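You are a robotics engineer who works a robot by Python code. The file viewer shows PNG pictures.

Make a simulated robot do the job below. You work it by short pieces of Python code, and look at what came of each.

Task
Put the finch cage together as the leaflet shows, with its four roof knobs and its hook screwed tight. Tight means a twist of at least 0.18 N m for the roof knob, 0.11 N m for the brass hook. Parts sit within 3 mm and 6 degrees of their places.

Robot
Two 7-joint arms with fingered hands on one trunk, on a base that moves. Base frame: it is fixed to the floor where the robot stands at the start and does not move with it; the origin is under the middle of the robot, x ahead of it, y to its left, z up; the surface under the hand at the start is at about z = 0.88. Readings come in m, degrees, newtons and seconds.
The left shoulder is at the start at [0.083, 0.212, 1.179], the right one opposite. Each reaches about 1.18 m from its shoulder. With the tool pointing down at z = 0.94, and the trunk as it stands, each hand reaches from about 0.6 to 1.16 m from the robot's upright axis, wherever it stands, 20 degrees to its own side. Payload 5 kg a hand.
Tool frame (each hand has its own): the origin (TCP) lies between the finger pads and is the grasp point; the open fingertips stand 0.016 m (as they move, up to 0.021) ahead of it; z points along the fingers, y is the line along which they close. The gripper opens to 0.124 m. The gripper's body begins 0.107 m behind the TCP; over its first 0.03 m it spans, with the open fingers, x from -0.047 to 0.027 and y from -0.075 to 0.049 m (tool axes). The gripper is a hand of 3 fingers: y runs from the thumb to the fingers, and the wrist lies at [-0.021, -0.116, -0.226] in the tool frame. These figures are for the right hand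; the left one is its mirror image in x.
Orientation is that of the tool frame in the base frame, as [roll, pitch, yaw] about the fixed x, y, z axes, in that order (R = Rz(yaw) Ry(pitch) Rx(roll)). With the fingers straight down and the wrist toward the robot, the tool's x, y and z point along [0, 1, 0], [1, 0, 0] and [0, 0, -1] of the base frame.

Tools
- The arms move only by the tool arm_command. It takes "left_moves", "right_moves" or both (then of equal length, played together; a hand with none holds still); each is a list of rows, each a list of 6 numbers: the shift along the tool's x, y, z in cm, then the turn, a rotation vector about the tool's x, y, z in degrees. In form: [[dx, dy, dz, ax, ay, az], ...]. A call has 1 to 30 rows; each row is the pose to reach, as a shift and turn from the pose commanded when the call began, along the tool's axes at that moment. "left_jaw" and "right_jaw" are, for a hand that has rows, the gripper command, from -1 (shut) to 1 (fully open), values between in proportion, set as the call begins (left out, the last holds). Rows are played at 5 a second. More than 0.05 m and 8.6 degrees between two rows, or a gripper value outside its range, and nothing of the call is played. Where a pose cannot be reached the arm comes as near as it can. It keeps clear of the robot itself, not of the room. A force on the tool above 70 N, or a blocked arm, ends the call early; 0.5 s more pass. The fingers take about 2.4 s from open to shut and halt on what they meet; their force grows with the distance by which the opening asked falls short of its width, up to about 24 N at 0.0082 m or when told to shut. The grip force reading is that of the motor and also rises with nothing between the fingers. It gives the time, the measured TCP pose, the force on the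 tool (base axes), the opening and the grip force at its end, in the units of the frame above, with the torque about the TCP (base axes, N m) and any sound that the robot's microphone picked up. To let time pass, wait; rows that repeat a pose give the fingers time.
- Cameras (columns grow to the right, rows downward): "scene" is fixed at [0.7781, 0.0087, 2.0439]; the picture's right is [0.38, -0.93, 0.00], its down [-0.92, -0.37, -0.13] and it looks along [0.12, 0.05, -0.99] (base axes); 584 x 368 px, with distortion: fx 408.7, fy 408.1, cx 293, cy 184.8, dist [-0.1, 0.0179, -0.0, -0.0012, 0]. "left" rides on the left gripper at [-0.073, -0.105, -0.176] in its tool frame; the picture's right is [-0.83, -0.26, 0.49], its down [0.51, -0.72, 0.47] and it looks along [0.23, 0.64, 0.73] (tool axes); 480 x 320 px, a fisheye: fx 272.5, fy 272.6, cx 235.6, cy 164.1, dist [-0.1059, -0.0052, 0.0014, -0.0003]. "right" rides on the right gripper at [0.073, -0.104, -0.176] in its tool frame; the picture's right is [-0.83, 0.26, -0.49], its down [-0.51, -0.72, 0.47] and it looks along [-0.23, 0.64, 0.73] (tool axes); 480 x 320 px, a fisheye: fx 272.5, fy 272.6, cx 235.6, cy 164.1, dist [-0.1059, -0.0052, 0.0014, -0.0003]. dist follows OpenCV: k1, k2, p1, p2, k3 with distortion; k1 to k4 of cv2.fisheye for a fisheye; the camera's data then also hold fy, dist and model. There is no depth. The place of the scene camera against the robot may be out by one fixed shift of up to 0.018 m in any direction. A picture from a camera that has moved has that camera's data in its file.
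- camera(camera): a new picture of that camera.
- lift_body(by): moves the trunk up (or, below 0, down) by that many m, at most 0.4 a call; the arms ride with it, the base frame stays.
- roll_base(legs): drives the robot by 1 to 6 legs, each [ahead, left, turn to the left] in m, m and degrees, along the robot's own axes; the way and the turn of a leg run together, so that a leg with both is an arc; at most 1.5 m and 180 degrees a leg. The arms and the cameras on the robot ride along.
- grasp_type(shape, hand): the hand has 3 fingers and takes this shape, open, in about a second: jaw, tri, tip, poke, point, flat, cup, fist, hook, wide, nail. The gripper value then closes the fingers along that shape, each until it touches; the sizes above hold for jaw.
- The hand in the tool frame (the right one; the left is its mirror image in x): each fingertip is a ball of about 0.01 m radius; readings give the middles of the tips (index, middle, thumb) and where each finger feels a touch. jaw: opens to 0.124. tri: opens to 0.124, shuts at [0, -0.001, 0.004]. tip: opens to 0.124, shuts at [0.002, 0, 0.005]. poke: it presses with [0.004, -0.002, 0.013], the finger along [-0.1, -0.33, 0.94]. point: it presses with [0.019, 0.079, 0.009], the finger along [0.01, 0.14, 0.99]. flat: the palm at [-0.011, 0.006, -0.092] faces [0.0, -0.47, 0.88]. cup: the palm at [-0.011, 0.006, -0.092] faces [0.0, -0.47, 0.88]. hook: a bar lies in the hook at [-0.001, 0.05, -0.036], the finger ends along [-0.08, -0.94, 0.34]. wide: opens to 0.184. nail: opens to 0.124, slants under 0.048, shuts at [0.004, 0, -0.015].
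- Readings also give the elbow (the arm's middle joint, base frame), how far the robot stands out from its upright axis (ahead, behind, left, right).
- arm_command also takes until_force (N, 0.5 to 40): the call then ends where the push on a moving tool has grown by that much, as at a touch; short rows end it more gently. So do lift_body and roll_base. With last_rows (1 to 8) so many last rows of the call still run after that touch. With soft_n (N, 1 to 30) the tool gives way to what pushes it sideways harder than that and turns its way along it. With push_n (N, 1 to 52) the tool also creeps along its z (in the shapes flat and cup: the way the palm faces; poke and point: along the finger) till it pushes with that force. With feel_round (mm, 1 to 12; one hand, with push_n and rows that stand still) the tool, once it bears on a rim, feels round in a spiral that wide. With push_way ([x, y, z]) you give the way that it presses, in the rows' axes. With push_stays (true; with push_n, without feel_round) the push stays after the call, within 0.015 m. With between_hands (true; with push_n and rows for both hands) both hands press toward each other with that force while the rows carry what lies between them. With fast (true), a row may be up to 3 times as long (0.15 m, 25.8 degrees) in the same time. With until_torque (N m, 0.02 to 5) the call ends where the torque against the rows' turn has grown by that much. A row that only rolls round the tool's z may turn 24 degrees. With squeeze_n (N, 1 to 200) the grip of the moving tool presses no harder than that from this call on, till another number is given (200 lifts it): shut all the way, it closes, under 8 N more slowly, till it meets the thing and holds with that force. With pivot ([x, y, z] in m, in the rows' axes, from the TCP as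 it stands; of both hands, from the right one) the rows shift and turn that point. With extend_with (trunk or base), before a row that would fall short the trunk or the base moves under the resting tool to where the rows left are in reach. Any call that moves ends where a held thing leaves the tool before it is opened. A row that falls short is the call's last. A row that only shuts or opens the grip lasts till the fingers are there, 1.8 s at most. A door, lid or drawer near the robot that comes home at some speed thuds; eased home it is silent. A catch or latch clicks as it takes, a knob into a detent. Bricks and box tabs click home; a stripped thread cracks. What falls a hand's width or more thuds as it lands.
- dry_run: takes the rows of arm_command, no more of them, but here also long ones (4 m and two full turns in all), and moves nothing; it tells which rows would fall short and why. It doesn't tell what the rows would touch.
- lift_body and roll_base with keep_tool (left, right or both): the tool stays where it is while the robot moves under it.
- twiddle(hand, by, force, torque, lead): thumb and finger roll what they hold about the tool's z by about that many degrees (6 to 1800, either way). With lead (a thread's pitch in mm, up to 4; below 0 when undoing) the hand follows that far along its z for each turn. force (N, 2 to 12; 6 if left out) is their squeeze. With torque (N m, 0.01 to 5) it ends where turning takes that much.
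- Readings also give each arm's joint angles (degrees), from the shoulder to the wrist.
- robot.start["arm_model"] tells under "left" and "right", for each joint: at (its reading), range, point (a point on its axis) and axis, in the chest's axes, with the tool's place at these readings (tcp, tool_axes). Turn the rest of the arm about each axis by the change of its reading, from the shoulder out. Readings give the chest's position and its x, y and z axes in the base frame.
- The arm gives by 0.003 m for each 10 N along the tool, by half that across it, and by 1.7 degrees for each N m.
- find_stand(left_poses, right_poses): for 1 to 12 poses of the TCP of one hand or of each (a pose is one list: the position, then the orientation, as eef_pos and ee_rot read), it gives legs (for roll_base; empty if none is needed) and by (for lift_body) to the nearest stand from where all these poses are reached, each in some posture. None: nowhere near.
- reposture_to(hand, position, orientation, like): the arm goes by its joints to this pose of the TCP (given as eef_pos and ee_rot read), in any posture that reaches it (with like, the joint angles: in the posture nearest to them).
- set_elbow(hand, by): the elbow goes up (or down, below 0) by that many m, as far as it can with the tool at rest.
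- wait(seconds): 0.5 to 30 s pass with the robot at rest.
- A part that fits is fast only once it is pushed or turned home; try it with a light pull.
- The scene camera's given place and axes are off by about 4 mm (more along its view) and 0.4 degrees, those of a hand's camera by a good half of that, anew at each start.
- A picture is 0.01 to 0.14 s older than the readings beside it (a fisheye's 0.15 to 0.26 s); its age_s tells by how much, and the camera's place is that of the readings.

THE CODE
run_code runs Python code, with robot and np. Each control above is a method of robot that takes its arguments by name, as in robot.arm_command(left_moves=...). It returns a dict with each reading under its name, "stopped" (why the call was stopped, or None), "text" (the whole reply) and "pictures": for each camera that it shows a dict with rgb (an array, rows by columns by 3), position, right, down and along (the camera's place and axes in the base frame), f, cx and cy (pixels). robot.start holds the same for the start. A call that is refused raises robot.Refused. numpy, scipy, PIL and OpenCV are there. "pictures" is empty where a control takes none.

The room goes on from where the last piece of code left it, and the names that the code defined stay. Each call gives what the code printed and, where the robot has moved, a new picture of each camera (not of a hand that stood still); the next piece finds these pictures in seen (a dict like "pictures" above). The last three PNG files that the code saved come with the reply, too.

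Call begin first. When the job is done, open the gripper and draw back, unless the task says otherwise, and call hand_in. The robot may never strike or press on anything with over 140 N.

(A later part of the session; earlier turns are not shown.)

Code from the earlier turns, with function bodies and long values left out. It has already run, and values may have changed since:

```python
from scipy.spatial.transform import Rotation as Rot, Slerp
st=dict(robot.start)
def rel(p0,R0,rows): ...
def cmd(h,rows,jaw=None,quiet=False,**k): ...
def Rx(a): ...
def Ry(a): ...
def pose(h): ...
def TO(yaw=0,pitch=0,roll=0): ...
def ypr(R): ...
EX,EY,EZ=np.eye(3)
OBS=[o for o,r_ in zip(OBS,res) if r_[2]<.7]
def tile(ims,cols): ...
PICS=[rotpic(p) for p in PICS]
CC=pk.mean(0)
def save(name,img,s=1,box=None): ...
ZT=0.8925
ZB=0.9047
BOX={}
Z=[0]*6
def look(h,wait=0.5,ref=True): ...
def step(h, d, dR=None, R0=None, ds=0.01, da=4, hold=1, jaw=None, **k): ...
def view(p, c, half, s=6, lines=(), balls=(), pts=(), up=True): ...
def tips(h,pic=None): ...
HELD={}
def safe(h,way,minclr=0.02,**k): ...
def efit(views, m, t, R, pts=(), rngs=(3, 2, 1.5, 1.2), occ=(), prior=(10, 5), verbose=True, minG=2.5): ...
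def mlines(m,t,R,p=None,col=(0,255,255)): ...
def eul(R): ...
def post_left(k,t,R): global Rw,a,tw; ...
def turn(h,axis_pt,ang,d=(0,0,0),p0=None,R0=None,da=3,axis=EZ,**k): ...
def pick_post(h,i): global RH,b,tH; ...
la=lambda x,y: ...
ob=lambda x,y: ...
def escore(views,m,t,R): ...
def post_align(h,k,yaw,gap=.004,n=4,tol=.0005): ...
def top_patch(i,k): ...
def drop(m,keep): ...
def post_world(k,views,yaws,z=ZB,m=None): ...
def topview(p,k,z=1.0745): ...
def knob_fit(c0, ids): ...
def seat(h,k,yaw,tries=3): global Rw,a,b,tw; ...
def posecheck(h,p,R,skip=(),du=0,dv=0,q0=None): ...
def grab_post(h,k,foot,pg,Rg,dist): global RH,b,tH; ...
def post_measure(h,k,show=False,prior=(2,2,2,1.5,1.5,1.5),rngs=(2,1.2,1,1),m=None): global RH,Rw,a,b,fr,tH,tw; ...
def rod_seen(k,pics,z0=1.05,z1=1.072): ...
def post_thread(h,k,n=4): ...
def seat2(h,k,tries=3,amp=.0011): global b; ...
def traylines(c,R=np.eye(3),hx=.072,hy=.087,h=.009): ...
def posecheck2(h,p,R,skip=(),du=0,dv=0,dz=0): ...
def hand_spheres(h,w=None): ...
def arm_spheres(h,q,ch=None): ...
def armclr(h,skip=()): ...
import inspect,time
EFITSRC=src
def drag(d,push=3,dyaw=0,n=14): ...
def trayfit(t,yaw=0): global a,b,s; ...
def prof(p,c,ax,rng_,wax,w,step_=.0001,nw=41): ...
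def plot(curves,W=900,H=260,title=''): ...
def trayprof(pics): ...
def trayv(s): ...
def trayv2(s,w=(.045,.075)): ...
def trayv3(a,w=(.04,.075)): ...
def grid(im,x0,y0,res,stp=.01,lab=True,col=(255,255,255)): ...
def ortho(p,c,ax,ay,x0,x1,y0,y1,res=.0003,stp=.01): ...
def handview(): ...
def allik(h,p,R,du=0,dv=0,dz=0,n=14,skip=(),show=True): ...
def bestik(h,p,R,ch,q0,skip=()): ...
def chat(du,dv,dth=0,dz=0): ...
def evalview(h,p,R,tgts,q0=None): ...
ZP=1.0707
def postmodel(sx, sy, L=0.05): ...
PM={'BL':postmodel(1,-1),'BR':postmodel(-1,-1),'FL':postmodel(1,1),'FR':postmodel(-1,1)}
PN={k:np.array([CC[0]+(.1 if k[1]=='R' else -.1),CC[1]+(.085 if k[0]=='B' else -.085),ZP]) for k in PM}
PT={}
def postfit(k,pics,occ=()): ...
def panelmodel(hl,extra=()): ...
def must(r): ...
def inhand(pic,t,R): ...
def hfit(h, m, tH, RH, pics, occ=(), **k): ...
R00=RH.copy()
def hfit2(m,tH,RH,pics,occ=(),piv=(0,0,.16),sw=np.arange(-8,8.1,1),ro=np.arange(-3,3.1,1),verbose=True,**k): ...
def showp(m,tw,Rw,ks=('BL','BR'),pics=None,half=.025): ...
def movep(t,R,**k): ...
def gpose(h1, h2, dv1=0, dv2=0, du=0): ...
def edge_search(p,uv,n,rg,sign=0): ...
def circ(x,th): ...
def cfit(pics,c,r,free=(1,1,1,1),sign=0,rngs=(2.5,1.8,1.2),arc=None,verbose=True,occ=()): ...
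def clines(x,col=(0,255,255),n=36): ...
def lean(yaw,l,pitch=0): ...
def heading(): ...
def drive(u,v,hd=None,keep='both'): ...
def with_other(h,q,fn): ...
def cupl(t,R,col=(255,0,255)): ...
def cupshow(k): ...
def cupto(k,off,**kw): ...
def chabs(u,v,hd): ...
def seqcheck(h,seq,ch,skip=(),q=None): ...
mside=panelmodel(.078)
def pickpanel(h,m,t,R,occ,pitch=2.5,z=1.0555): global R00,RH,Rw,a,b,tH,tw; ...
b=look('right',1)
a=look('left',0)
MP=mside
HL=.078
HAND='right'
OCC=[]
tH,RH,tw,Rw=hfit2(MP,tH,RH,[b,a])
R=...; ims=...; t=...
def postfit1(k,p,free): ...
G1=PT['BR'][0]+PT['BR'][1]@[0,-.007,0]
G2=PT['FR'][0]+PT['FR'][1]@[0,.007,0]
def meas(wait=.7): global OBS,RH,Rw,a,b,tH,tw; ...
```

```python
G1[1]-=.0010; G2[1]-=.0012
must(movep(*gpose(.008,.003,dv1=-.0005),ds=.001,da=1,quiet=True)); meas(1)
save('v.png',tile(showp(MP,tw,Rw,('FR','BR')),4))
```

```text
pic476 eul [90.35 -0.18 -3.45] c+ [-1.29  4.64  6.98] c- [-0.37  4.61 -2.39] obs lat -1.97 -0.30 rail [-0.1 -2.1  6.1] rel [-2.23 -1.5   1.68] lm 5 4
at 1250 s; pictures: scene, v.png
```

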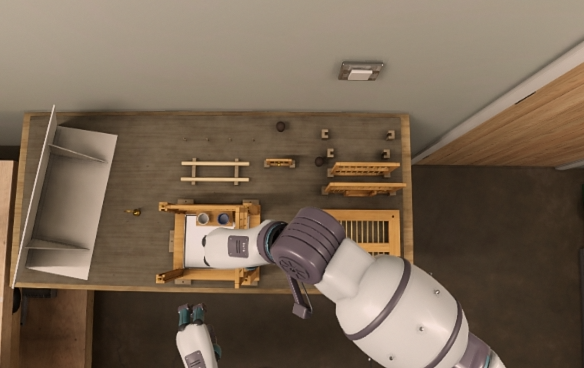

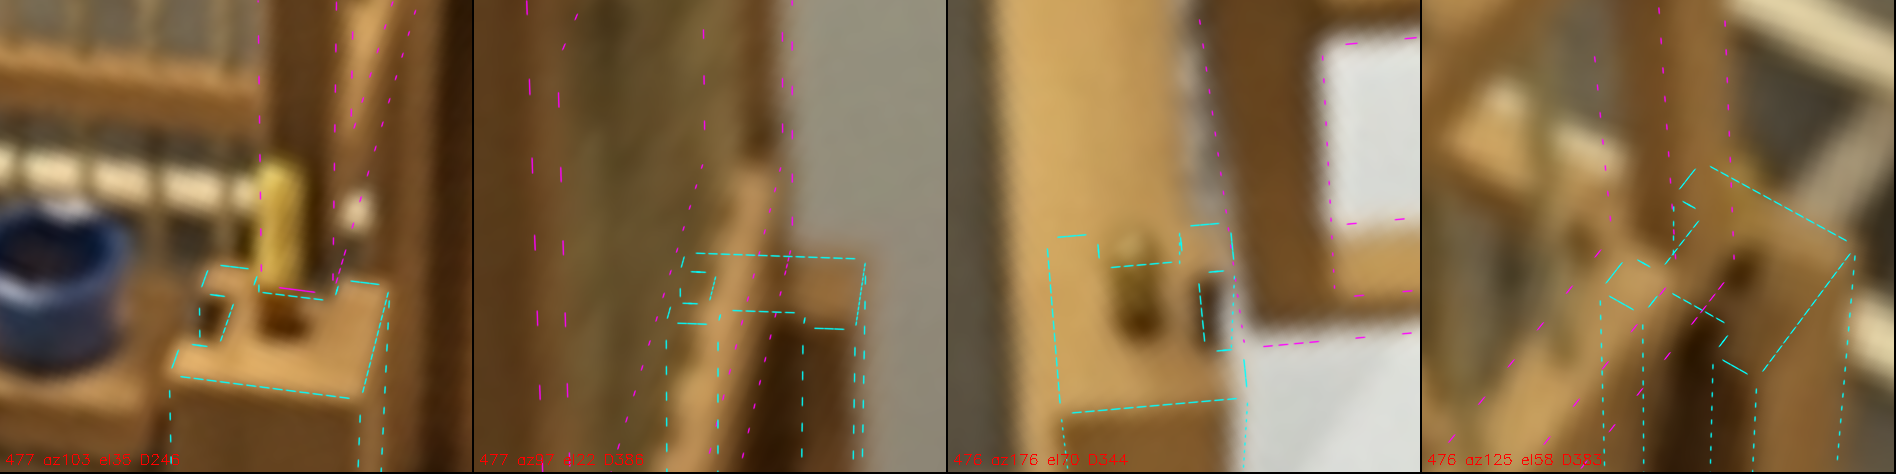

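```python
src=EFITSRC.replace("free=(1,1,1,1,1,1),","free=(1,1,1,1,1,1),piv=None,").replace("c=m['P'].mean(0)","c=m['P'].mean(0) if piv is None else np.array(piv)"); exec(src); EFITSRC=src
RAIL=np.array([0,-.0033,.0037]); PIV=np.array([0,0,.16])
def hfit3(m,tH,RH,pics,occ=(),sw=np.arange(-2,2.1,1),ro=(-2,-1,0,1,2)):
    p0=pics[0]; fr=(p0['p'],p0['R']); V=[(p,fr) for p in pics]; c=tH+RH@PIV; c[1:]=RAIL[1:]; sc=[]
    for a_ in sw:
        for r_ in ro:
            R1=RH@Rx(a_)@Ry(r_); sc.append((escore(V,m,c-R1@PIV,R1),a_,r_))
    sc.sort(reverse=True); best=None
    for _,a_,r_ in sc[:3]:
        R1=RH@Rx(a_)@Ry(r_); t2,R2=efit(V,m,c-R1@PIV,R1,occ=occ,verbose=False,free=(1,0,0,1,1,1),piv=PIV,rngs=(2.5,1.8,1.2,1.2)); s2=escore(V,m,t2,R2)
        if best is None or s2>best[0]: best=(s2,t2,R2)
    _,tH,RH=best
    return tH,RH,p0['p']+p0['R']@tH,p0['R']@RH
def meas(wait=.7,ps=None):
    global a,b,tH,RH,tw,Rw,OBS
    if ps is None:
        if HAND=='right': b=look('right',wait); a=look('left',0); ps=[b,a]
        else: a=look('left',wait); b=look('right',0); ps=[a,b]
    tH,RH,tw,Rw=hfit3(MP,tH,RH,ps,occ=OCC)
    c1,c2=tw+Rw@[HL,0,0],tw+Rw@[-HL,0,0]
    fr=(1,0,0,0,0,1) if abs(Rw[0,1])>.7 else (0,1,0,0,0,1)
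    t2,R2=efit([(ps[1],None)],MP,tw,Rw,free=fr,occ=OCC,verbose=False,rngs=(2,1.5,1.2),prior=(2,.3)); i=0 if fr[0] else 1
    o1,o2=(t2+R2@[HL,0,0]-G1)[i]*1000,(t2+R2@[-HL,0,0]-G2)[i]*1000; OBS=(t2,R2)
    print(f'pic{ps[0]["id"]} eul',eul(Rw),'c+',((c1-G1)*1000).round(2),'c-',((c2-G2)*1000).round(2),f'obs lat {o1:.2f} {o2:.2f}','x',round((tH+RH@PIV)[0]*1000,1),'rel',np.degrees(Rot.from_matrix(R00.T@RH).as_rotvec()).round(2),'hand',ypr(ps[0]['R']),'lm',ps[0].get('nlm'),ps[1].get('nlm'))
for i in(470,472,474,476): meas(ps=[PICS[i],PICS[i+1]])
save('v.png',tile(showp(MP,tw,Rw,('FR','BR')),4))
```

```text
pic470 eul [89.11 -0.24 -2.82] c+ [ 1.85  3.43 33.43] c- [-0.57  3.32 25.75] obs lat 0.64 -0.28 x 0.0 rel [-2.8  -1.55  0.46] hand [88.45  4.34 -1.11] lm 2 5
pic472 eul [90.53  0.13 -0.77] c+ [-0.98 -1.39 15.95] c- [ 0.41 -1.69 13.85] obs lat -1.98 0.53 x -0.2 rel [-2.38 -0.31  1.32] hand [88.91  4.29 -0.27] lm 3 5
pic474 eul [90.01  0.23 -1.31] c+ [-0.95 -0.67  8.4 ] c- [-0.98 -0.95  4.84] obs lat -2.44 -0.89 x -0.2 rel [-2.33 -0.31  1.34] hand [88.41  4.34 -0.81] lm 3 4
pic476 eul [90.67  0.13 -3.28] c+ [-1.25  4.16  9.03] c- [0.5  4.11 0.11] obs lat -2.21 0.57 x -0.2 rel [-1.9  -1.32  1.99] hand [88.49  3.89 -1.77] lm 4 5
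at 1250 s; pictures: v.png
```

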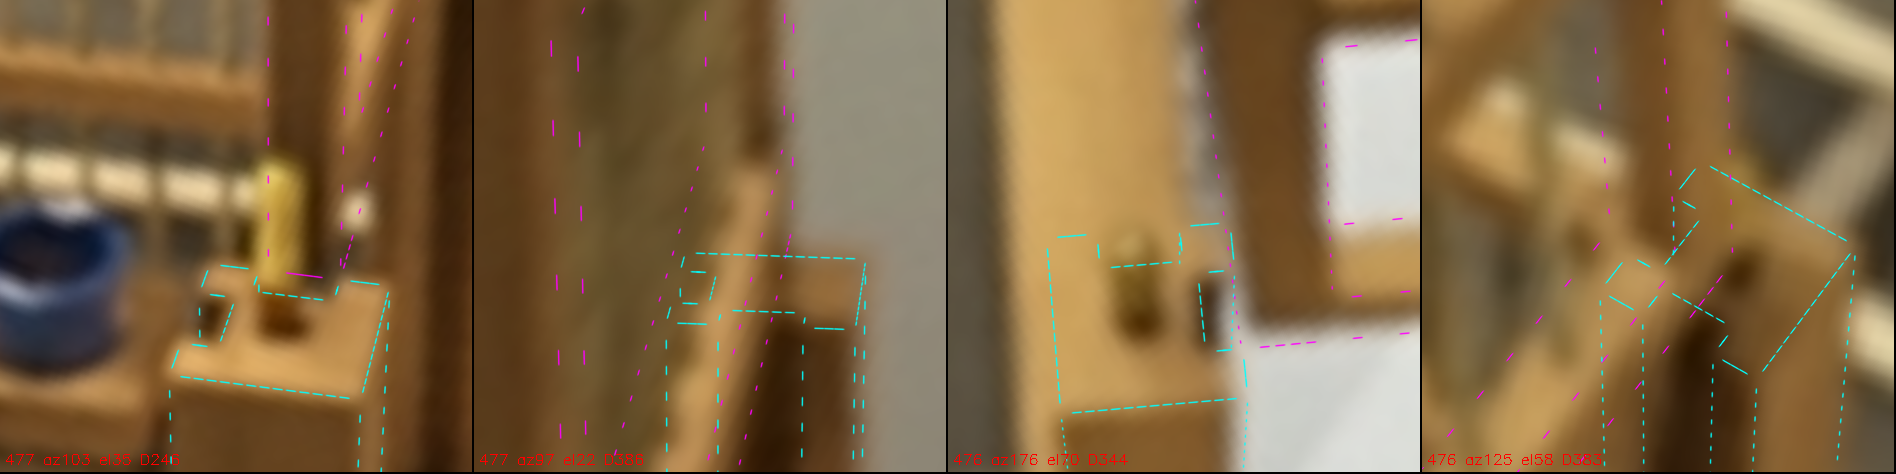

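```python
for i in range(3): meas(.5)
print(st['right_fingertips'],st['right_touch'])
```

```text
pic478 eul [90.7   0.09 -3.28] c+ [-1.35  4.07  8.66] c- [ 0.48  4.02 -0.25] obs lat -2.29 0.58 x -0.2 rel [-1.93 -1.32  1.97] hand [88.53  3.87 -1.76] lm 3 4
pic480 eul [91.21 -0.01 -3.03] c+ [-1.87  3.23  8.27] c- [1.36 3.16 0.03] obs lat -3.18 1.46 x -0.1 rel [-2.01 -1.06  2.48] hand [88.54  3.87 -1.77] lm 3 5
pic482 eul [91.19 -0.01 -3.03] c+ [-1.83  3.25  8.41] c- [1.36 3.19 0.18] obs lat -3.16 1.44 x -0.1 rel [-2.02 -1.06  2.47] hand [88.53  3.87 -1.77] lm 3 5
[[0.0118, 0.0079, 0.0064], [-0.0134, 0.0086, 0.0043], [0.0, -0.0142, 0.0038]] [[0.012, 0.0008, 0.0054], [-0.0134, 0.0015, 0.0048], [0.0001, -0.0075, 0.003]]
at 1252 s; pictures: scene
```

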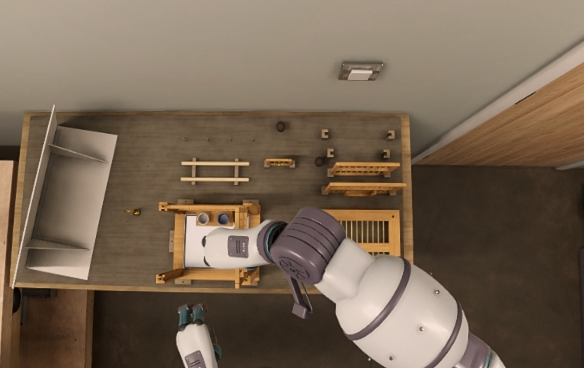

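```python
must(step('right',[0,-.002,.006],ds=.002,quiet=True))
r=cmd('right',[Z]*4,jaw=-1,squeeze_n=200)
for i in range(4): meas(.8)
print(st['right_fingertips'],st['right_touch'],st['right_grip_force'])
```

```text
t=1253.8 stop=None r p=[0.1755 0.6951 1.2455] ypr=[88.4  3.9 -1.7] F=[-0.9  0.  -0.4] T=[0. 0. 0.] w=0.0014 g=24.2 left_mean force: [-0.16, -0.13, -0.23] | right_mean force: [0.03, 0.35, -0.8] | right_touch: [[0.0118, 0.0007, 0.0046], [-0.0133, 0.0018, 0.0039], [0.0, -0.006, 0.0041]]
pic484 eul [89.56 -0.16 -2.62] c+ [ 1.2   0.85 14.26] c- [-0.02  0.71  7.12] obs lat -0.81 -0.09 x -0.1 rel [-2.22 -0.69  0.87] hand [88.5   3.85 -1.77] lm 3 5
pic486 eul [89.57 -0.18 -2.58] c+ [ 1.19  0.75 14.19] c- [-0.01  0.6   7.16] obs lat -0.75 -0.03 x -0.2 rel [-2.23 -0.65  0.88] hand [88.5   3.85 -1.76] lm 3 5
pic488 eul [89.55 -0.17 -2.62] c+ [ 1.25  0.85 14.27] c- [0.01 0.7  7.14] obs lat -0.87 -0.04 x -0.1 rel [-2.22 -0.68  0.87] hand [88.5   3.85 -1.77] lm 3 5
pic490 eul [90.64 -1.09 -1.96] c+ [ 2.14 -1.18 13.3 ] c- [ 3.93 -1.39  7.97] obs lat 2.46 4.08 x 0.1 rel [-3.11 -0.02  1.97] hand [88.5   3.85 -1.77] lm 3 4
[[0.0146, 0.007, 0.0053], [-0.0134, 0.0086, 0.0043], [0.0005, -0.0138, 0.003]] [[0.0133, 0.0011, 0.0054], [-0.0139, 0.0033, 0.0041], [0.0002, -0.0057, 0.0039]] 24.7
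at 1257 s; pictures: scene, right
```

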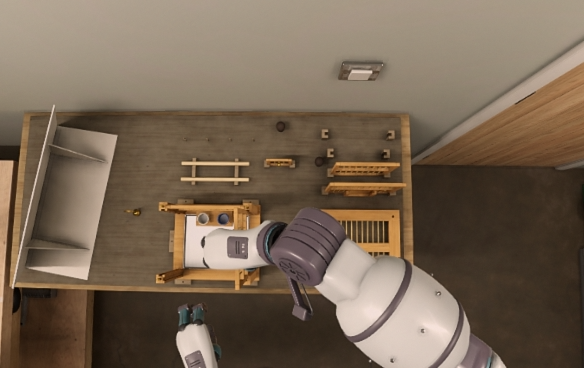

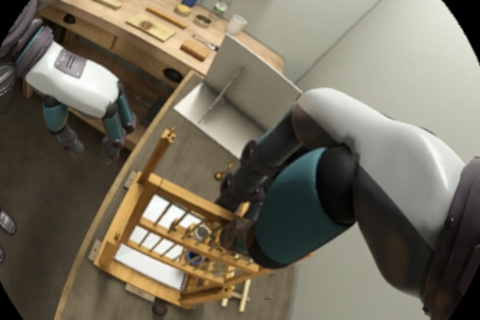

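```python
r=cmd('right',[Z]*4,jaw=-1,squeeze_n=10)
for i in range(7):
    meas(.8); print('    ',st['right_fingertips'],st['right_grip_force'])
```

```text
t=1258.3 stop=None r p=[0.1755 0.6951 1.2455] ypr=[88.4  3.9 -1.7] F=[-0.3 -0.1 -0.9] T=[-0.02  0.02  0.  ] w=0.0009 g=10.2 left_mean force: [-0.03, -0.03, -0.22] | right_mean force: [-0.19, -0.1, -0.43] | right_touch: [[0.0113, 0.0001, 0.0056], [-0.0135, 0.0022, 0.0049], [0.0007, -0.007, 0.0041]]
pic492 eul [92.5  -0.17 -1.04] c+ [-2.99 -3.89 11.9 ] c- [ 3.78 -4.03  9.08] obs lat -4.70 3.73 x 0.2 rel [-2.15  0.95  3.79] hand [88.49  3.85 -1.77] lm 3 5
     [[0.0129, 0.0073, 0.0045], [-0.0129, 0.0105, 0.0049], [0.0003, -0.0146, 0.0034]] 10.2
pic494 eul [92.73  0.   -0.99] c+ [-3.76 -4.03 11.98] c- [ 3.61 -4.14  9.27] obs lat -4.83 3.54 x 0.2 rel [-1.98  1.01  3.99] hand [88.51  3.86 -1.77] lm 3 4
     [[0.0129, 0.0073, 0.0045], [-0.0129, 0.0105, 0.0049], [0.0003, -0.0146, 0.0034]] 10.3
pic496 eul [91.91  1.34 -2.24] c+ [-6.38 -0.63 13.73] c- [-1.37 -0.74  7.64] obs lat -7.03 -1.37 x 0.1 rel [-0.63 -0.22  3.15] hand [88.5   3.85 -1.77] lm 3 5
     [[0.0129, 0.0073, 0.0045], [-0.0127, 0.0093, 0.0049], [-0.0001, -0.015, 0.0047]] 10.6
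pic498 eul [91.92  1.37 -2.27] c+ [-6.49 -0.54 13.72] c- [-1.46 -0.65  7.54] obs lat -7.07 -1.47 x 0.2 rel [-0.6  -0.25  3.16] hand [88.51  3.85 -1.77] lm 3 4
     [[0.0129, 0.0073, 0.0045], [-0.0127, 0.0093, 0.0049], [-0.0001, -0.015, 0.0047]] 9.6
pic500 eul [91.92  1.35 -2.24] c+ [-6.42 -0.59 13.78] c- [-1.39 -0.7   7.67] obs lat -6.99 -1.36 x 0.1 rel [-0.62 -0.22  3.16] hand [88.5   3.85 -1.77] lm 3 5
     [[0.0129, 0.0073, 0.0045], [-0.0127, 0.0093, 0.0049], [-0.0001, -0.015, 0.0047]] 10.7
pic502 eul [91.9   1.32 -2.27] c+ [-6.34 -0.54 13.79] c- [-1.37 -0.65  7.61] obs lat -6.92 -1.35 x 0.2 rel [-0.65 -0.25  3.14] hand [88.5   3.85 -1.77] lm 3 5
     [[0.0129, 0.0073, 0.0045], [-0.0127, 0.0093, 0.0049], [-0.0001, -0.015, 0.0047]] 10.6
pic504 eul [91.92  1.36 -2.27] c+ [-6.44 -0.54 13.78] c- [-1.4  -0.65  7.61] obs lat -7.03 -1.39 x 0.1 rel [-0.61 -0.25  3.16] hand [88.51  3.85 -1.77] lm 3 5
     [[0.0129, 0.0073, 0.0045], [-0.0127, 0.0093, 0.0049], [-0.0001, -0.015, 0.0047]] 10.5
at 1264 s; pictures: scene
```

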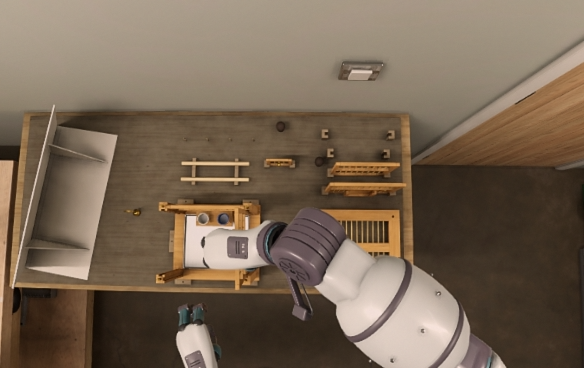

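```python
def corner_err(k):
    # lateral (observer), lengthwise, height of a corner: k=1 (+x) or 2 (-x)
    sg=1 if k==1 else -1; G=G1 if k==1 else G2; x=(G1-G2)/np.linalg.norm(G1-G2); n=np.cross(EZ,x)
    c=tw+Rw@[sg*HL,0,0]-G; co=OBS[0]+OBS[1]@[sg*HL,0,0]-G
    return c@n,co@n,c@x,c[2]
def servo(h1,h2,k=2,n=6,tol=.00035,du=0):
    for i in range(n):
        e=corner_err(k); e2=corner_err(3-k); hk=(h1,h2)[k-1]
        if abs(e[1])<tol and abs(e[2]-du)<.0009 and abs(e[3]-hk)<.0016 and abs(e2[0]+e2[1])/2<.002 and e2[3]>e[3]+.002: return True
        t,R=gpose(h1,h2,du=du); x=(G1-G2)/np.linalg.norm(G1-G2); nn=np.cross(EZ,x); t=t-nn*(e[1]-e[0])
        if np.degrees(np.linalg.norm(Rot.from_matrix(R@Rw.T).as_rotvec()))<.9:
            d=(t+R@[(HL if k==1 else -HL),0,0])-(tw+Rw@[(HL if k==1 else -HL),0,0]); must(step(HAND,d,ds=.002,quiet=True))
        else: must(movep(t,R,ds=.002,da=1,quiet=True))
        meas(.4)
    return False
ok=servo(.0095,.004)
if ok:
    r=step('right',[0,0,-corner_err(2)[3]-.003],ds=.0015,quiet=True); meas(.4)
print(ok); save('v.png',tile(showp(MP,tw,Rw,('FR','BR')),4))
```

```text
Traceback (most recent call last):
  File "code213", line 14, in servo
    meas(.4)
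    ~~~~^^^^
  File "code209", line 17, in meas
    if HAND=='right': b=look('right',wait); a=look('left',0); ps=[b,a]
                        ~~~~^^^^^^^^^^^^^^
  File "code34", line 16, in look
    if wait: settle(wait)
             ~~~~~~^^^^^^
  File "code22", line 2, in settle
    def settle(t=0.5): return upd(robot.wait(seconds=t))
                                  ~~~~~~~~~~^^^^^^^^^^^
Refused: 0.4 is not a number from 0.5 to 30
at 1265 s; pictures: scene, right
```

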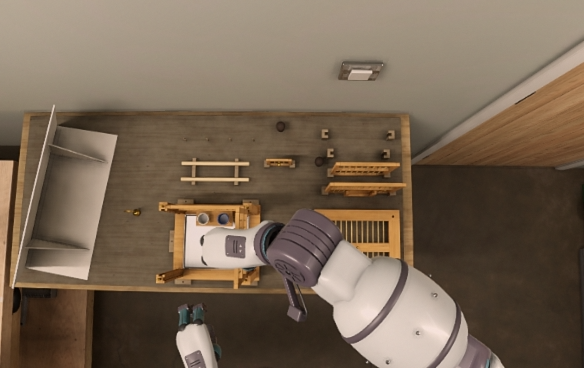

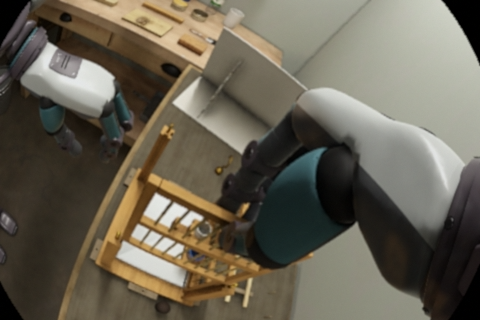

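```python
exec(inspect.getsource(servo).replace('meas(.4)','meas(.5)'))
meas(.5); ok=servo(.0095,.004)
if ok:
    r=step('right',[0,0,-corner_err(2)[3]-.003],ds=.0015,quiet=True); meas(.5)
print(ok); save('v.png',tile(showp(MP,tw,Rw,('FR','BR')),4))
```

```text
pic506 eul [90.27  0.02 -1.68] c+ [-1.4  -0.65  8.85] c- [-0.72 -0.9   4.28] obs lat -2.21 -0.61 x -0.1 rel [-0.69  0.01  3.32] hand [86.68  2.57 -1.52] lm 3 4
pic508 eul [90.06  0.07 -2.1 ] c+ [-0.1   1.23  8.82] c- [-0.    1.02  3.1 ] obs lat -0.92 0.19 x 0.4 rel [-0.64 -0.43  3.13] hand [86.66  2.57 -1.49] lm 4 5
pic510 eul [90.26 -0.01 -1.55] c+ [-0.38 -0.57  8.49] c- [ 0.29 -0.83  4.27] obs lat -0.84 0.37 x -0.6 rel [-0.74  0.17  3.33] hand [86.67  2.6  -1.54] lm 3 5
pic512 eul [90.26  0.09 -1.5 ] c+ [-1.32 -0.28  8.82] c- [-0.66 -0.54  4.74] obs lat -1.98 -0.62 x -0.6 rel [-0.64  0.16  3.31] hand [86.68  2.59 -1.48] lm 3 5
pic514 eul [89.42 -1.18 -3.62] c+ [ 4.18  4.96 12.26] c- [2.76 4.97 2.4 ] obs lat 2.76 3.56 x 0.6 rel [-1.89 -1.98  2.52] hand [86.7   2.59 -1.5 ] lm 3 6
pic516 eul [90.17 -0.35 -1.78] c+ [-0.15 -0.27  7.21] c- [ 0.29 -0.51  2.36] obs lat -1.05 0.51 x 0.1 rel [-2.27 -1.68  2.87] hand [86.99  3.72  0.1 ] lm 3 5
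pic518 eul [90.11 -0.33 -1.81] c+ [-1.05 -0.1   9.31] c- [-0.77 -0.34  4.39] obs lat -2.36 -0.56 x 0.1 rel [-2.28 -1.72  2.77] hand [87.04  3.75  0.11] lm 3 5
False
at 1272 s; pictures: scene, v.png
```

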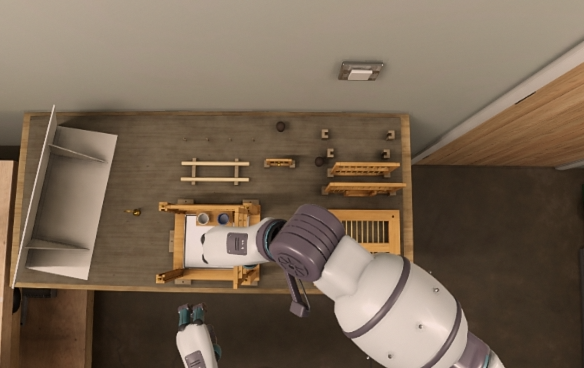

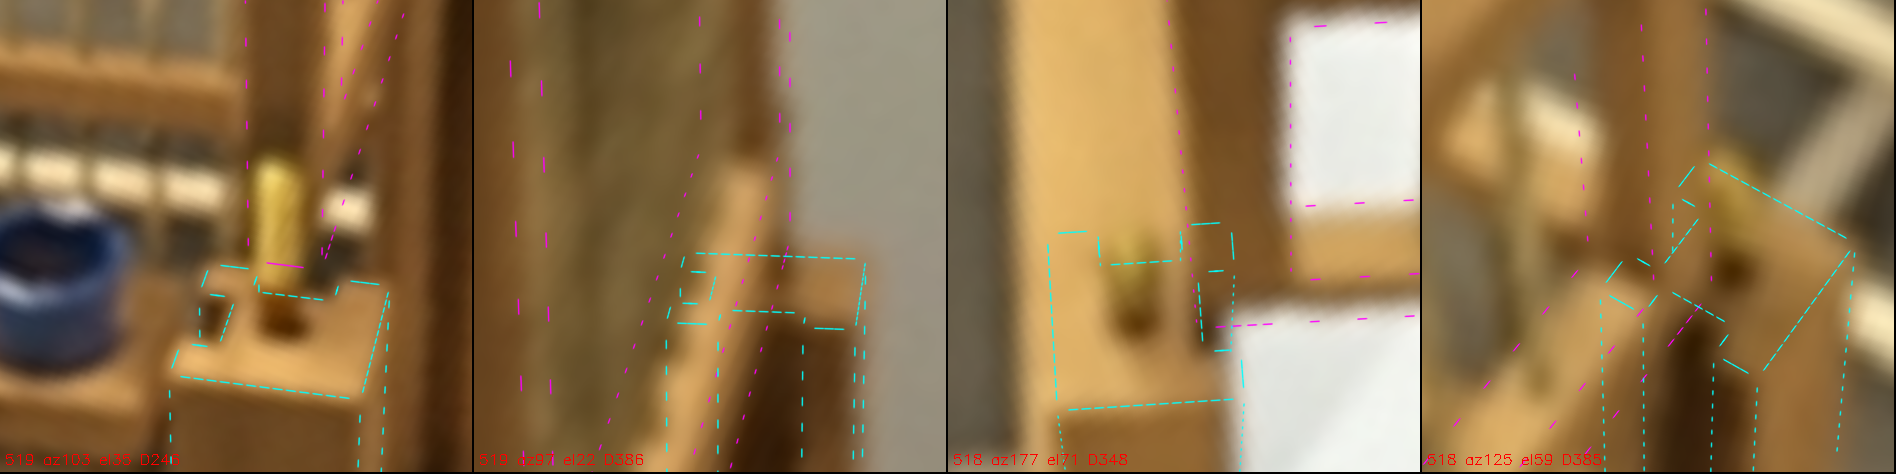

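```python
def tap(k,depth=.0035,du=0,bias=0):
    e=corner_err(k); x=(G1-G2)/np.linalg.norm(G1-G2); n=np.cross(EZ,x); lat=-n*(e[1]-bias)-x*(e[2]-du)
    R0=pose(HAND)[1]; h=e[3]; rows=[(lat*.6-[0,0,h*.3],R0),(lat-[0,0,h*.65],R0),(lat-[0,0,h],R0),(lat-[0,0,h+depth*.5],R0),(lat-[0,0,h+depth],R0),(lat-[0,0,h+depth],R0)]
    cmd(HAND,rel(np.zeros(3),R0,rows),quiet=True); meas(.5); return corner_err(k)[3]<-depth*.55
ok=tap(2); print(ok); save('v.png',tile(showp(MP,tw,Rw,('FR','BR')),4))
```

```text
pic520 eul [90.23 -0.44 -1.61] c+ [0.02 0.35 1.32] c- [ 0.64  0.1  -3.07] obs lat -0.90 0.81 x -0.0 rel [-2.37 -1.56  2.91] hand [87.02  3.73  0.14] lm 3 5
True
at 1274 s; pictures: scene, right, v.png
```

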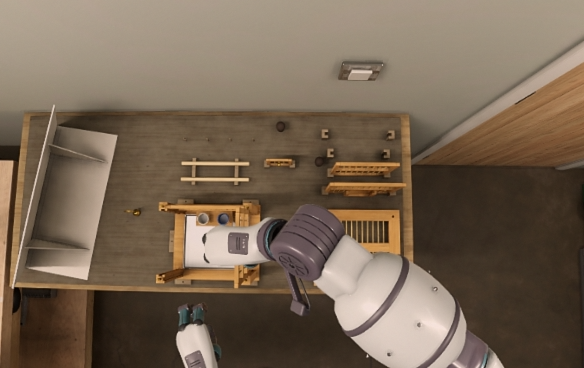

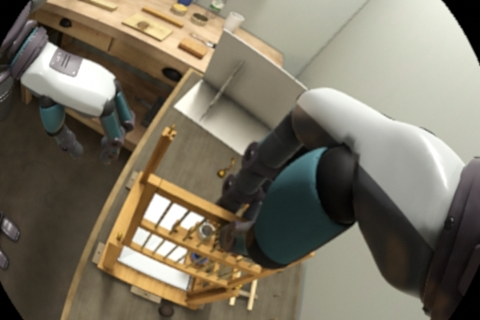

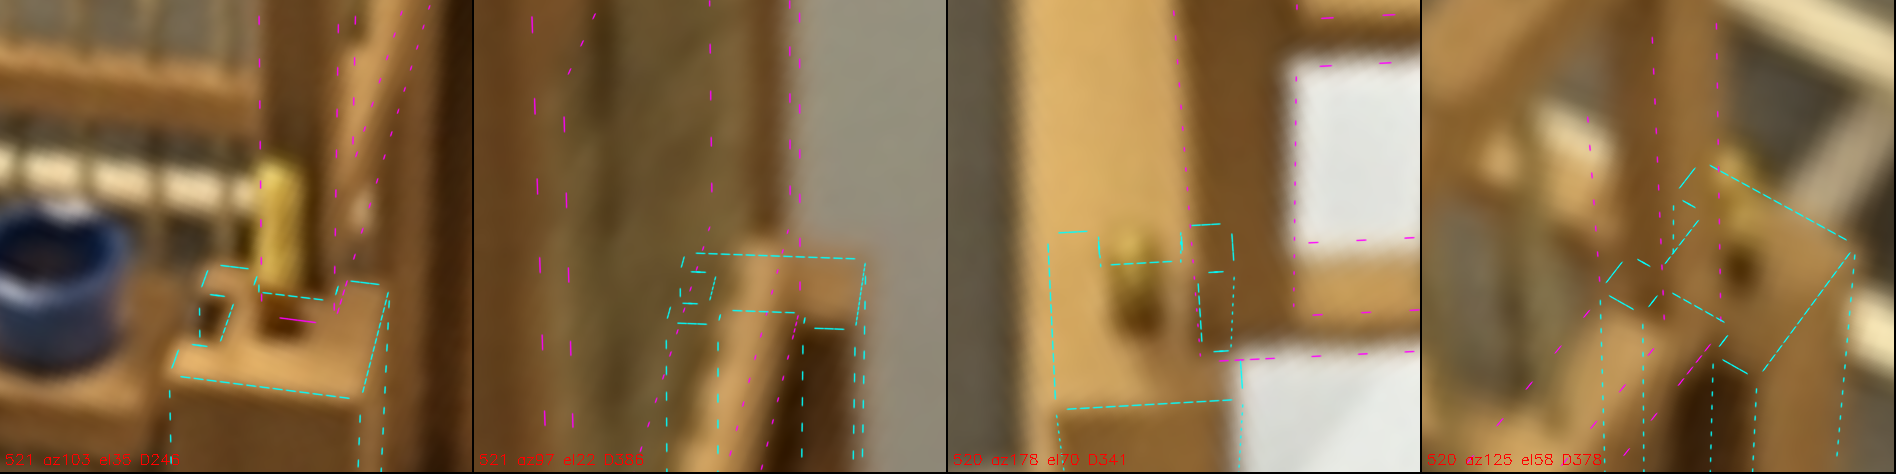

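```python
r=step('right',[0,0,-.005],ds=.0012,until_force=1.5); meas(.5)
save('v.png',tile(showp(MP,tw,Rw,('FR','BR')),4))
```

```text
t=1275.2 stop=None r p=[0.1756 0.6971 1.2285] ypr=[87.07  3.7   0.2 ] F=[-0.3  0.3 -0.6] T=[-0.02 -0.02  0.03] w=0.0017 g=9.5 right_touch: [[0.0125, 0.0008, 0.0044], [-0.014, 0.0017, 0.0046], [0.0014, -0.0075, 0.0043]]
pic522 eul [90.27 -0.44 -1.57] c+ [-0.18  0.2  -3.76] c- [ 0.53 -0.06 -8.03] obs lat -0.89 0.81 x 0.0 rel [-2.38 -1.48  2.94] hand [87.02  3.74  0.11] lm 4 5
at 1276 s; pictures: scene, right, v.png
```

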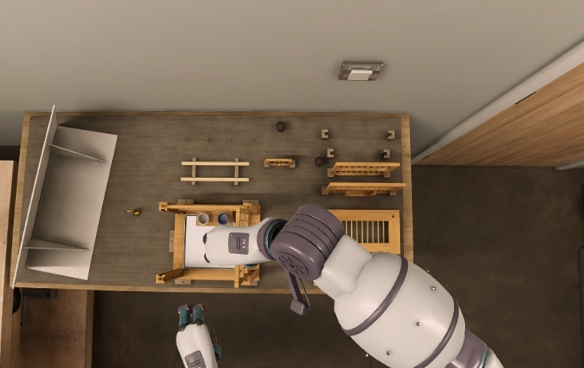

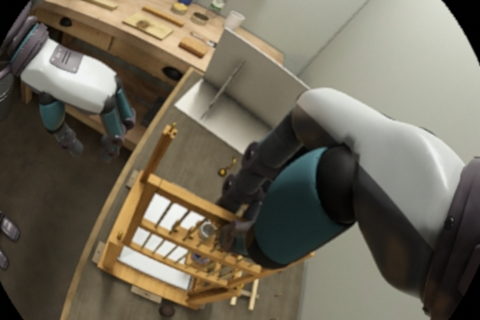

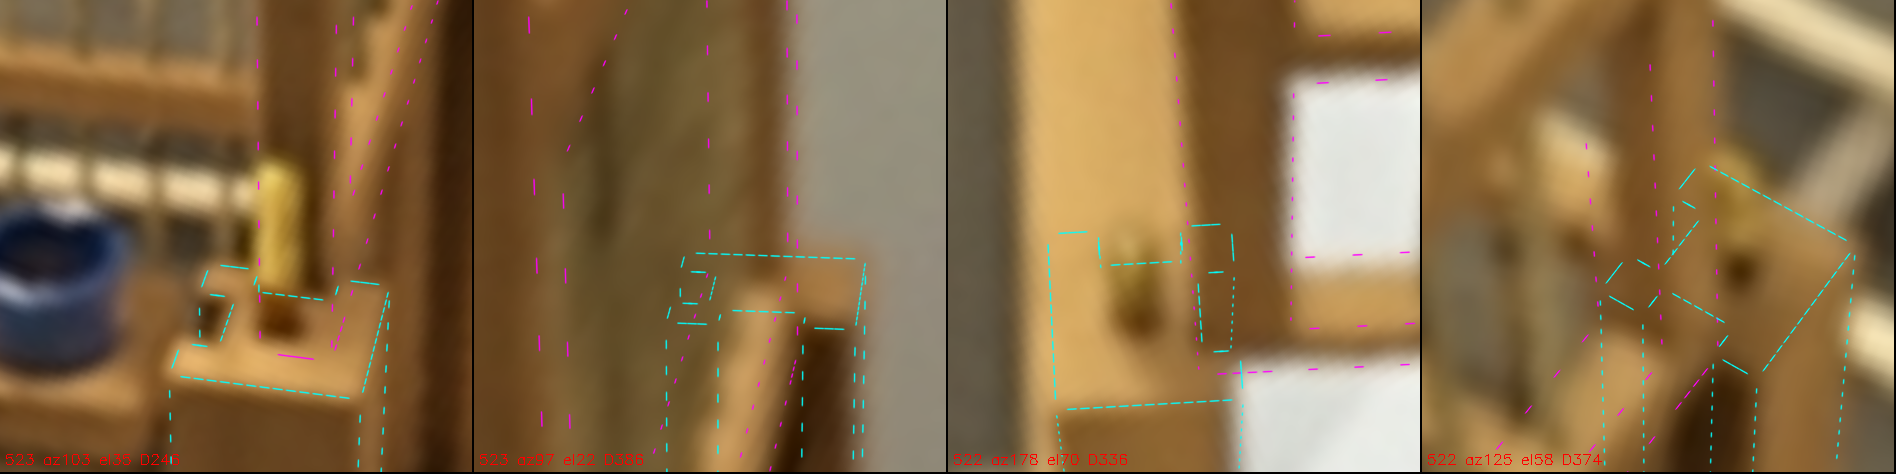

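```python
def lower_panel(stages=(-.018,-.04,-.08,-.12,-.155)):
    for h in stages:
        must(movep(*gpose(h,h),ds=.003 if h>-.03 else .005,da=.5,until_force=2.5,quiet=True)); meas(.5)
    r=step(HAND,[0,0,-.016],ds=.0012,until_force=3); meas(.5); return r
G2[0]+=.0003
r=lower_panel()
save('v.png',tile(showp(MP,tw,Rw,('FR','BR')),4))
```

```text
pic524 eul [90.21 -0.2   0.05] c+ [  0.47  -0.25 -18.75] c- [  0.69  -0.56 -18.6 ] obs lat -0.23 0.92 x -0.1 rel [-2.17 -1.43  2.91] hand [86.89  3.68  1.69] lm 5 5
pic526 eul [90.41 -0.17  0.21] c+ [ -0.06  -0.59 -39.77] c- [  0.69  -0.9  -39.2 ] obs lat -0.39 0.82 x -0.2 rel [-2.63 -1.29  3.1 ] hand [86.88  4.16  1.72] lm 4 5
pic528 eul [89.92 -0.08  0.29] c+ [  0.54  -0.3  -80.63] c- [ -0.04  -0.61 -79.84] obs lat 0.31 -0.48 x 0.0 rel [-2.54 -1.28  3.11] hand [86.37  4.15  1.79] lm 4 5
pic530 eul [89.87 -0.36 -0.26] c+ [   1.32   -0.17 -119.46] c- [   0.62   -0.49 -120.16] obs lat 1.02 0.44 x 0.2 rel [-2.81 -1.36  3.08] hand [86.4   4.17  1.32] lm 3 5
pic532 eul [90.41 -0.49  0.55] c+ [   0.22    0.03 -155.61] c- [   0.97   -0.28 -154.12] obs lat 0.03 0.80 x -0.1 rel [-3.29 -0.6   3.22] hand [86.76  4.49  1.38] lm 4 5
t=1290.5 stop=TOUCH row 13  r p=[0.177  0.7023 1.0687] ypr=[86.78  4.4   1.3 ] F=[-0.8 -0.1  1.2] T=[-0.03 -0.03 -0.02] w=0.0017 g=9.8 right_touch: [[0.012, 0.0013, 0.0058], [-0.0135, 0.0024, 0.0032], [0.0014, -0.0064, 0.0041]]
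pic534 eul [90.   -0.32  0.04] c+ [   0.49    0.77 -166.25] c- [   0.14    0.46 -166.13] obs lat -0.02 -0.10 x 0.4 rel [-3.1  -1.08  2.9 ] hand [86.69  4.5   1.35] lm 4 5
at 1291 s; pictures: scene, right, v.png
```

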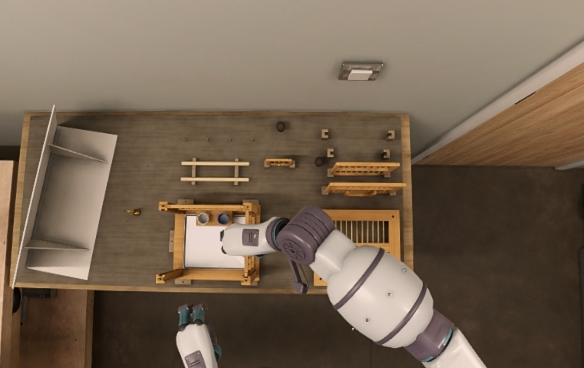

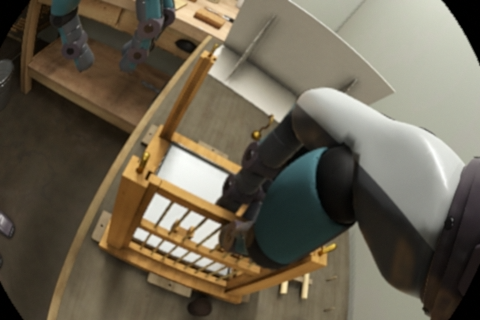

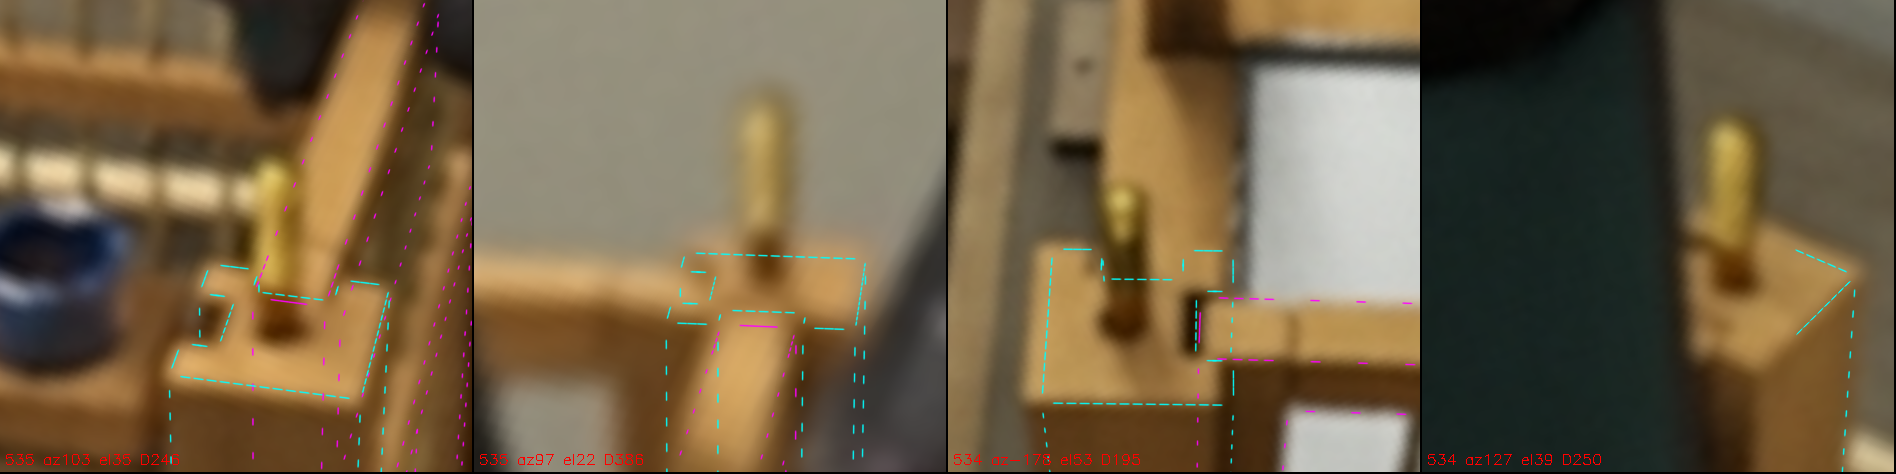

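```python
r=cmd('right',[Z]*6,jaw=-.55); HELD.pop('right')
must(step('right',[0,0,.06],ds=.01,quiet=True))
BOX['pright']=(np.array([CC[0]+.086,CC[1]-.078,ZB]),np.array([CC[0]+.104,CC[1]+.078,ZP]))
must(safe('right',[(np.array([.40,.66,1.2]),TO(45,3)),(np.array([.68,.56,1.2]),TO(10,3))],minclr=.03))
must(safe('left',[(np.array([.09,.56,1.2]),TO(20,10)),(np.array([.3,.75,1.2]),TO(5,4)),(np.array([.4675,.885,1.10]),TO(0,2.5))],minclr=.02,jaw=-.645))
a=look('left'); print(a.get('nlm'))
t,R=efit([(a,None)],mside,[.467,.895,ZT],np.eye(3),free=(1,1,0,1,0,1),prior=(3,3,3,.7,1,.5),occ=[BOX['front']],rngs=(4,3,2,1.5,1.2)); print(t,eul(R),t+R@[0,0,.16])
save('v.png',view(a,[.4675,.895,1.0],(.13,.11),5,mlines(mside,t,R,a),tips('left',a)))
```

```text
t=1293.3 stop=None r p=[0.1769 0.7023 1.0685] ypr=[86.78  4.4   1.3 ] F=[-0.4  0.1 -0.5] T=[0.04 0.06 0.  ] w=0.0275 g=0.1 left_mean force: [-0.03, -0.01, 0.09] | right_mean force: [0.25, 0.09, 0.22]
t=1299.6 stop=None r p=[0.6805 0.562  1.1973] ypr=[10.35  3.    0.6 ] F=[0.  0.6 0.1] T=[ 0.01  0.02 -0.02] w=0.0275 g=0.0 
   clr plan (np.float64(0.053), 0) now (np.float64(0.277), 0) q [115.8, 80.7, -103.0, 117.7, 75.8, -56.0, 30.2]
t=1305.4 stop=None l p=[0.4692 0.886  1.0975] ypr=[0.17 2.5  0.2 ] F=[ 0.3 -0.   0.1] T=[-0.03  0.01  0.  ] w=0.022 g=0.0 
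   clr plan (np.float64(0.027), 2) now (np.float64(0.025), 1) q [102.1, -4.2, -106.5, 45.0, 68.8, -57.8, 62.8]
1
efit n [167] med px 0.12 d [ 0.67  0.08 -0.    0.14  0.   -0.15] sd [0.08 0.07 3.   0.07 1.   0.08]
[0.4677 0.8953 0.8925] [-0.15  0.14  0.  ] [0.4677 0.8949 1.0525]
at 1306 s; pictures: scene, right, left, v.png
```

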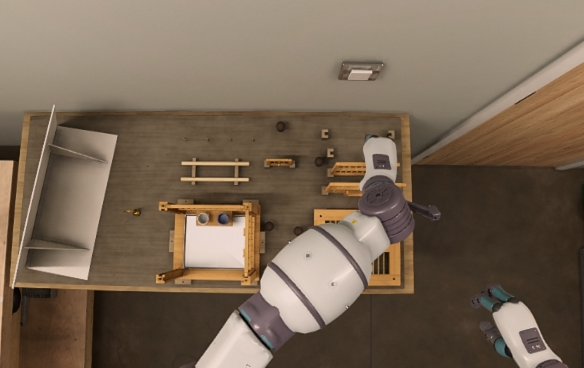

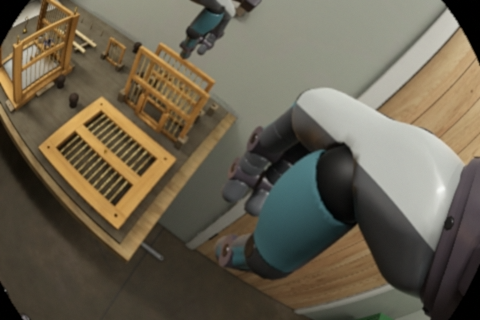

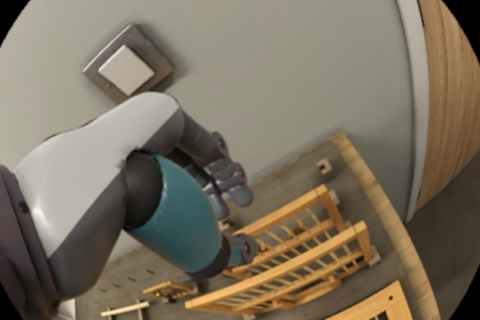

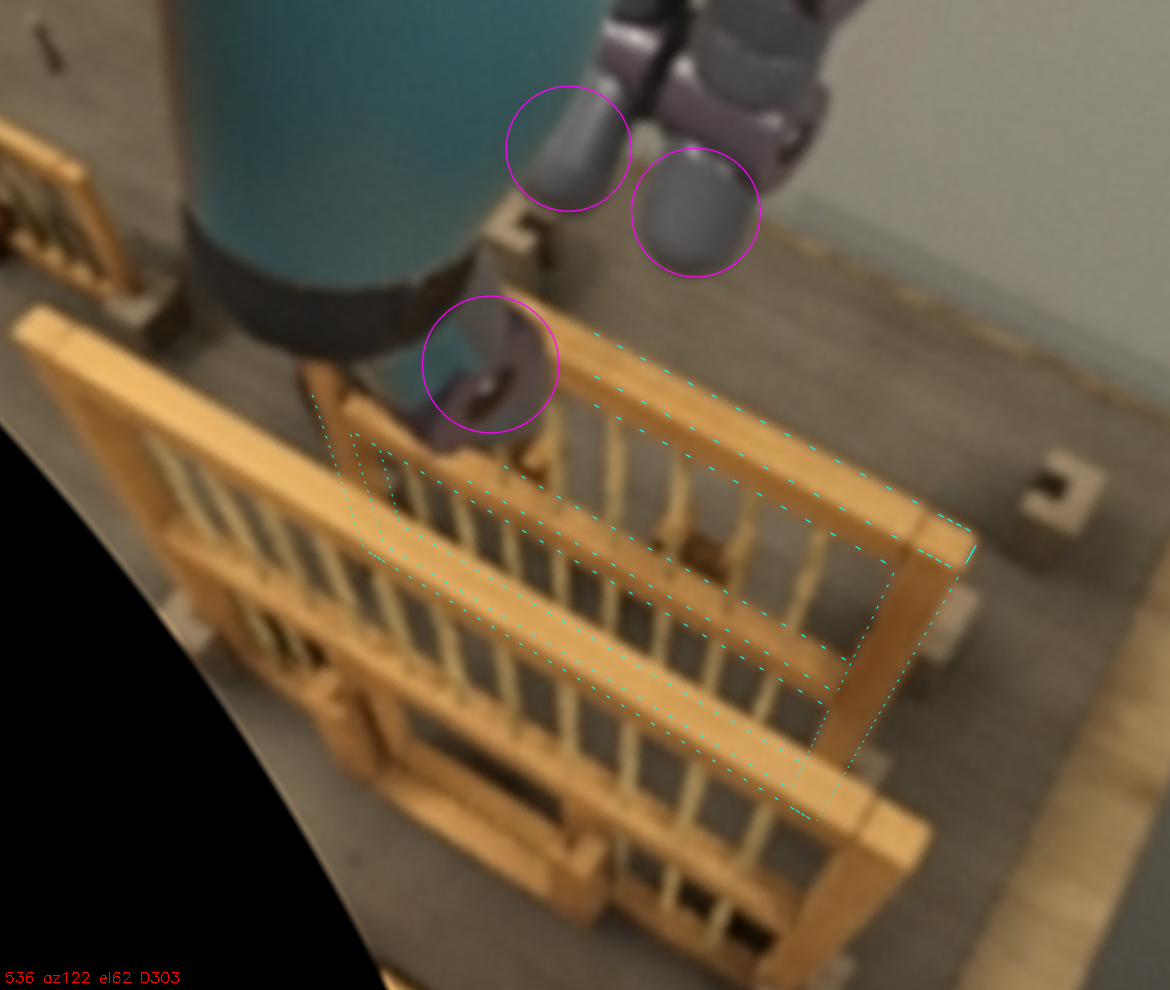

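```python
import inspect
print(t,eul(R),pose('left')[0])
pickpanel('left',mside,t,R,[BOX['front']])
print(st['left_gripper_width'] if 'left_gripper_width' in st else [k for k in st])
```

```text
[0.4677 0.8953 0.8925] [-0.15  0.14  0.  ] [0.4694 0.8861 1.097 ]
top [0.4679 0.8951 1.0525]
t=1310.8 stop=None l p=[0.468  0.8964 1.0569] ypr=[-0.22  2.4   0.1 ] F=[-0.4  0.6 -0.6] T=[-0.03  0.01 -0.01] w=0.022 g=0.0 
t=1313.7 stop=None l p=[0.4678 0.8964 1.0564] ypr=[-0.23  2.4   0.2 ] F=[-0.3 -0.3 -0.9] T=[ 0.03  0.01 -0.02] w=0.0033 g=17.6 left_mean force: [0.08, -0.13, 0.13] | left_touch: [[-0.0116, 0.0028, 0.0048], [0.0116, 0.0022, 0.0034], [-0.0007, -0.0048, 0.0032]] | right_mean force: [-0.09, 0.26, -0.09]
rail [-0.     -0.0018  0.0032]
t=1315.8 stop=None l p=[0.4672 0.8961 1.0855] ypr=[-0.23  2.4   0.2 ] F=[-0.1  0.  -0.1] T=[ 0.02  0.03 -0.02] w=0.0033 g=17.9 left_mean force: [-0.59, -0.54, -0.75] | left_touch: [[-0.0125, 0.003, 0.0037], [0.0123, 0.0025, 0.0042], [0.0004, -0.0053, 0.0045]] | right_mean force: [-0.19, -0.47, -0.09]
hfit2 score 1079.2 t [0.4697 0.894  0.9201] eul [ 0.12 -0.68 -0.94] rail in hand [ 0.0001 -0.0004  0.0057] rel [-0.76 -0.82 -0.13]
0.0035
at 1316 s; pictures: scene, left, v0.png
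```

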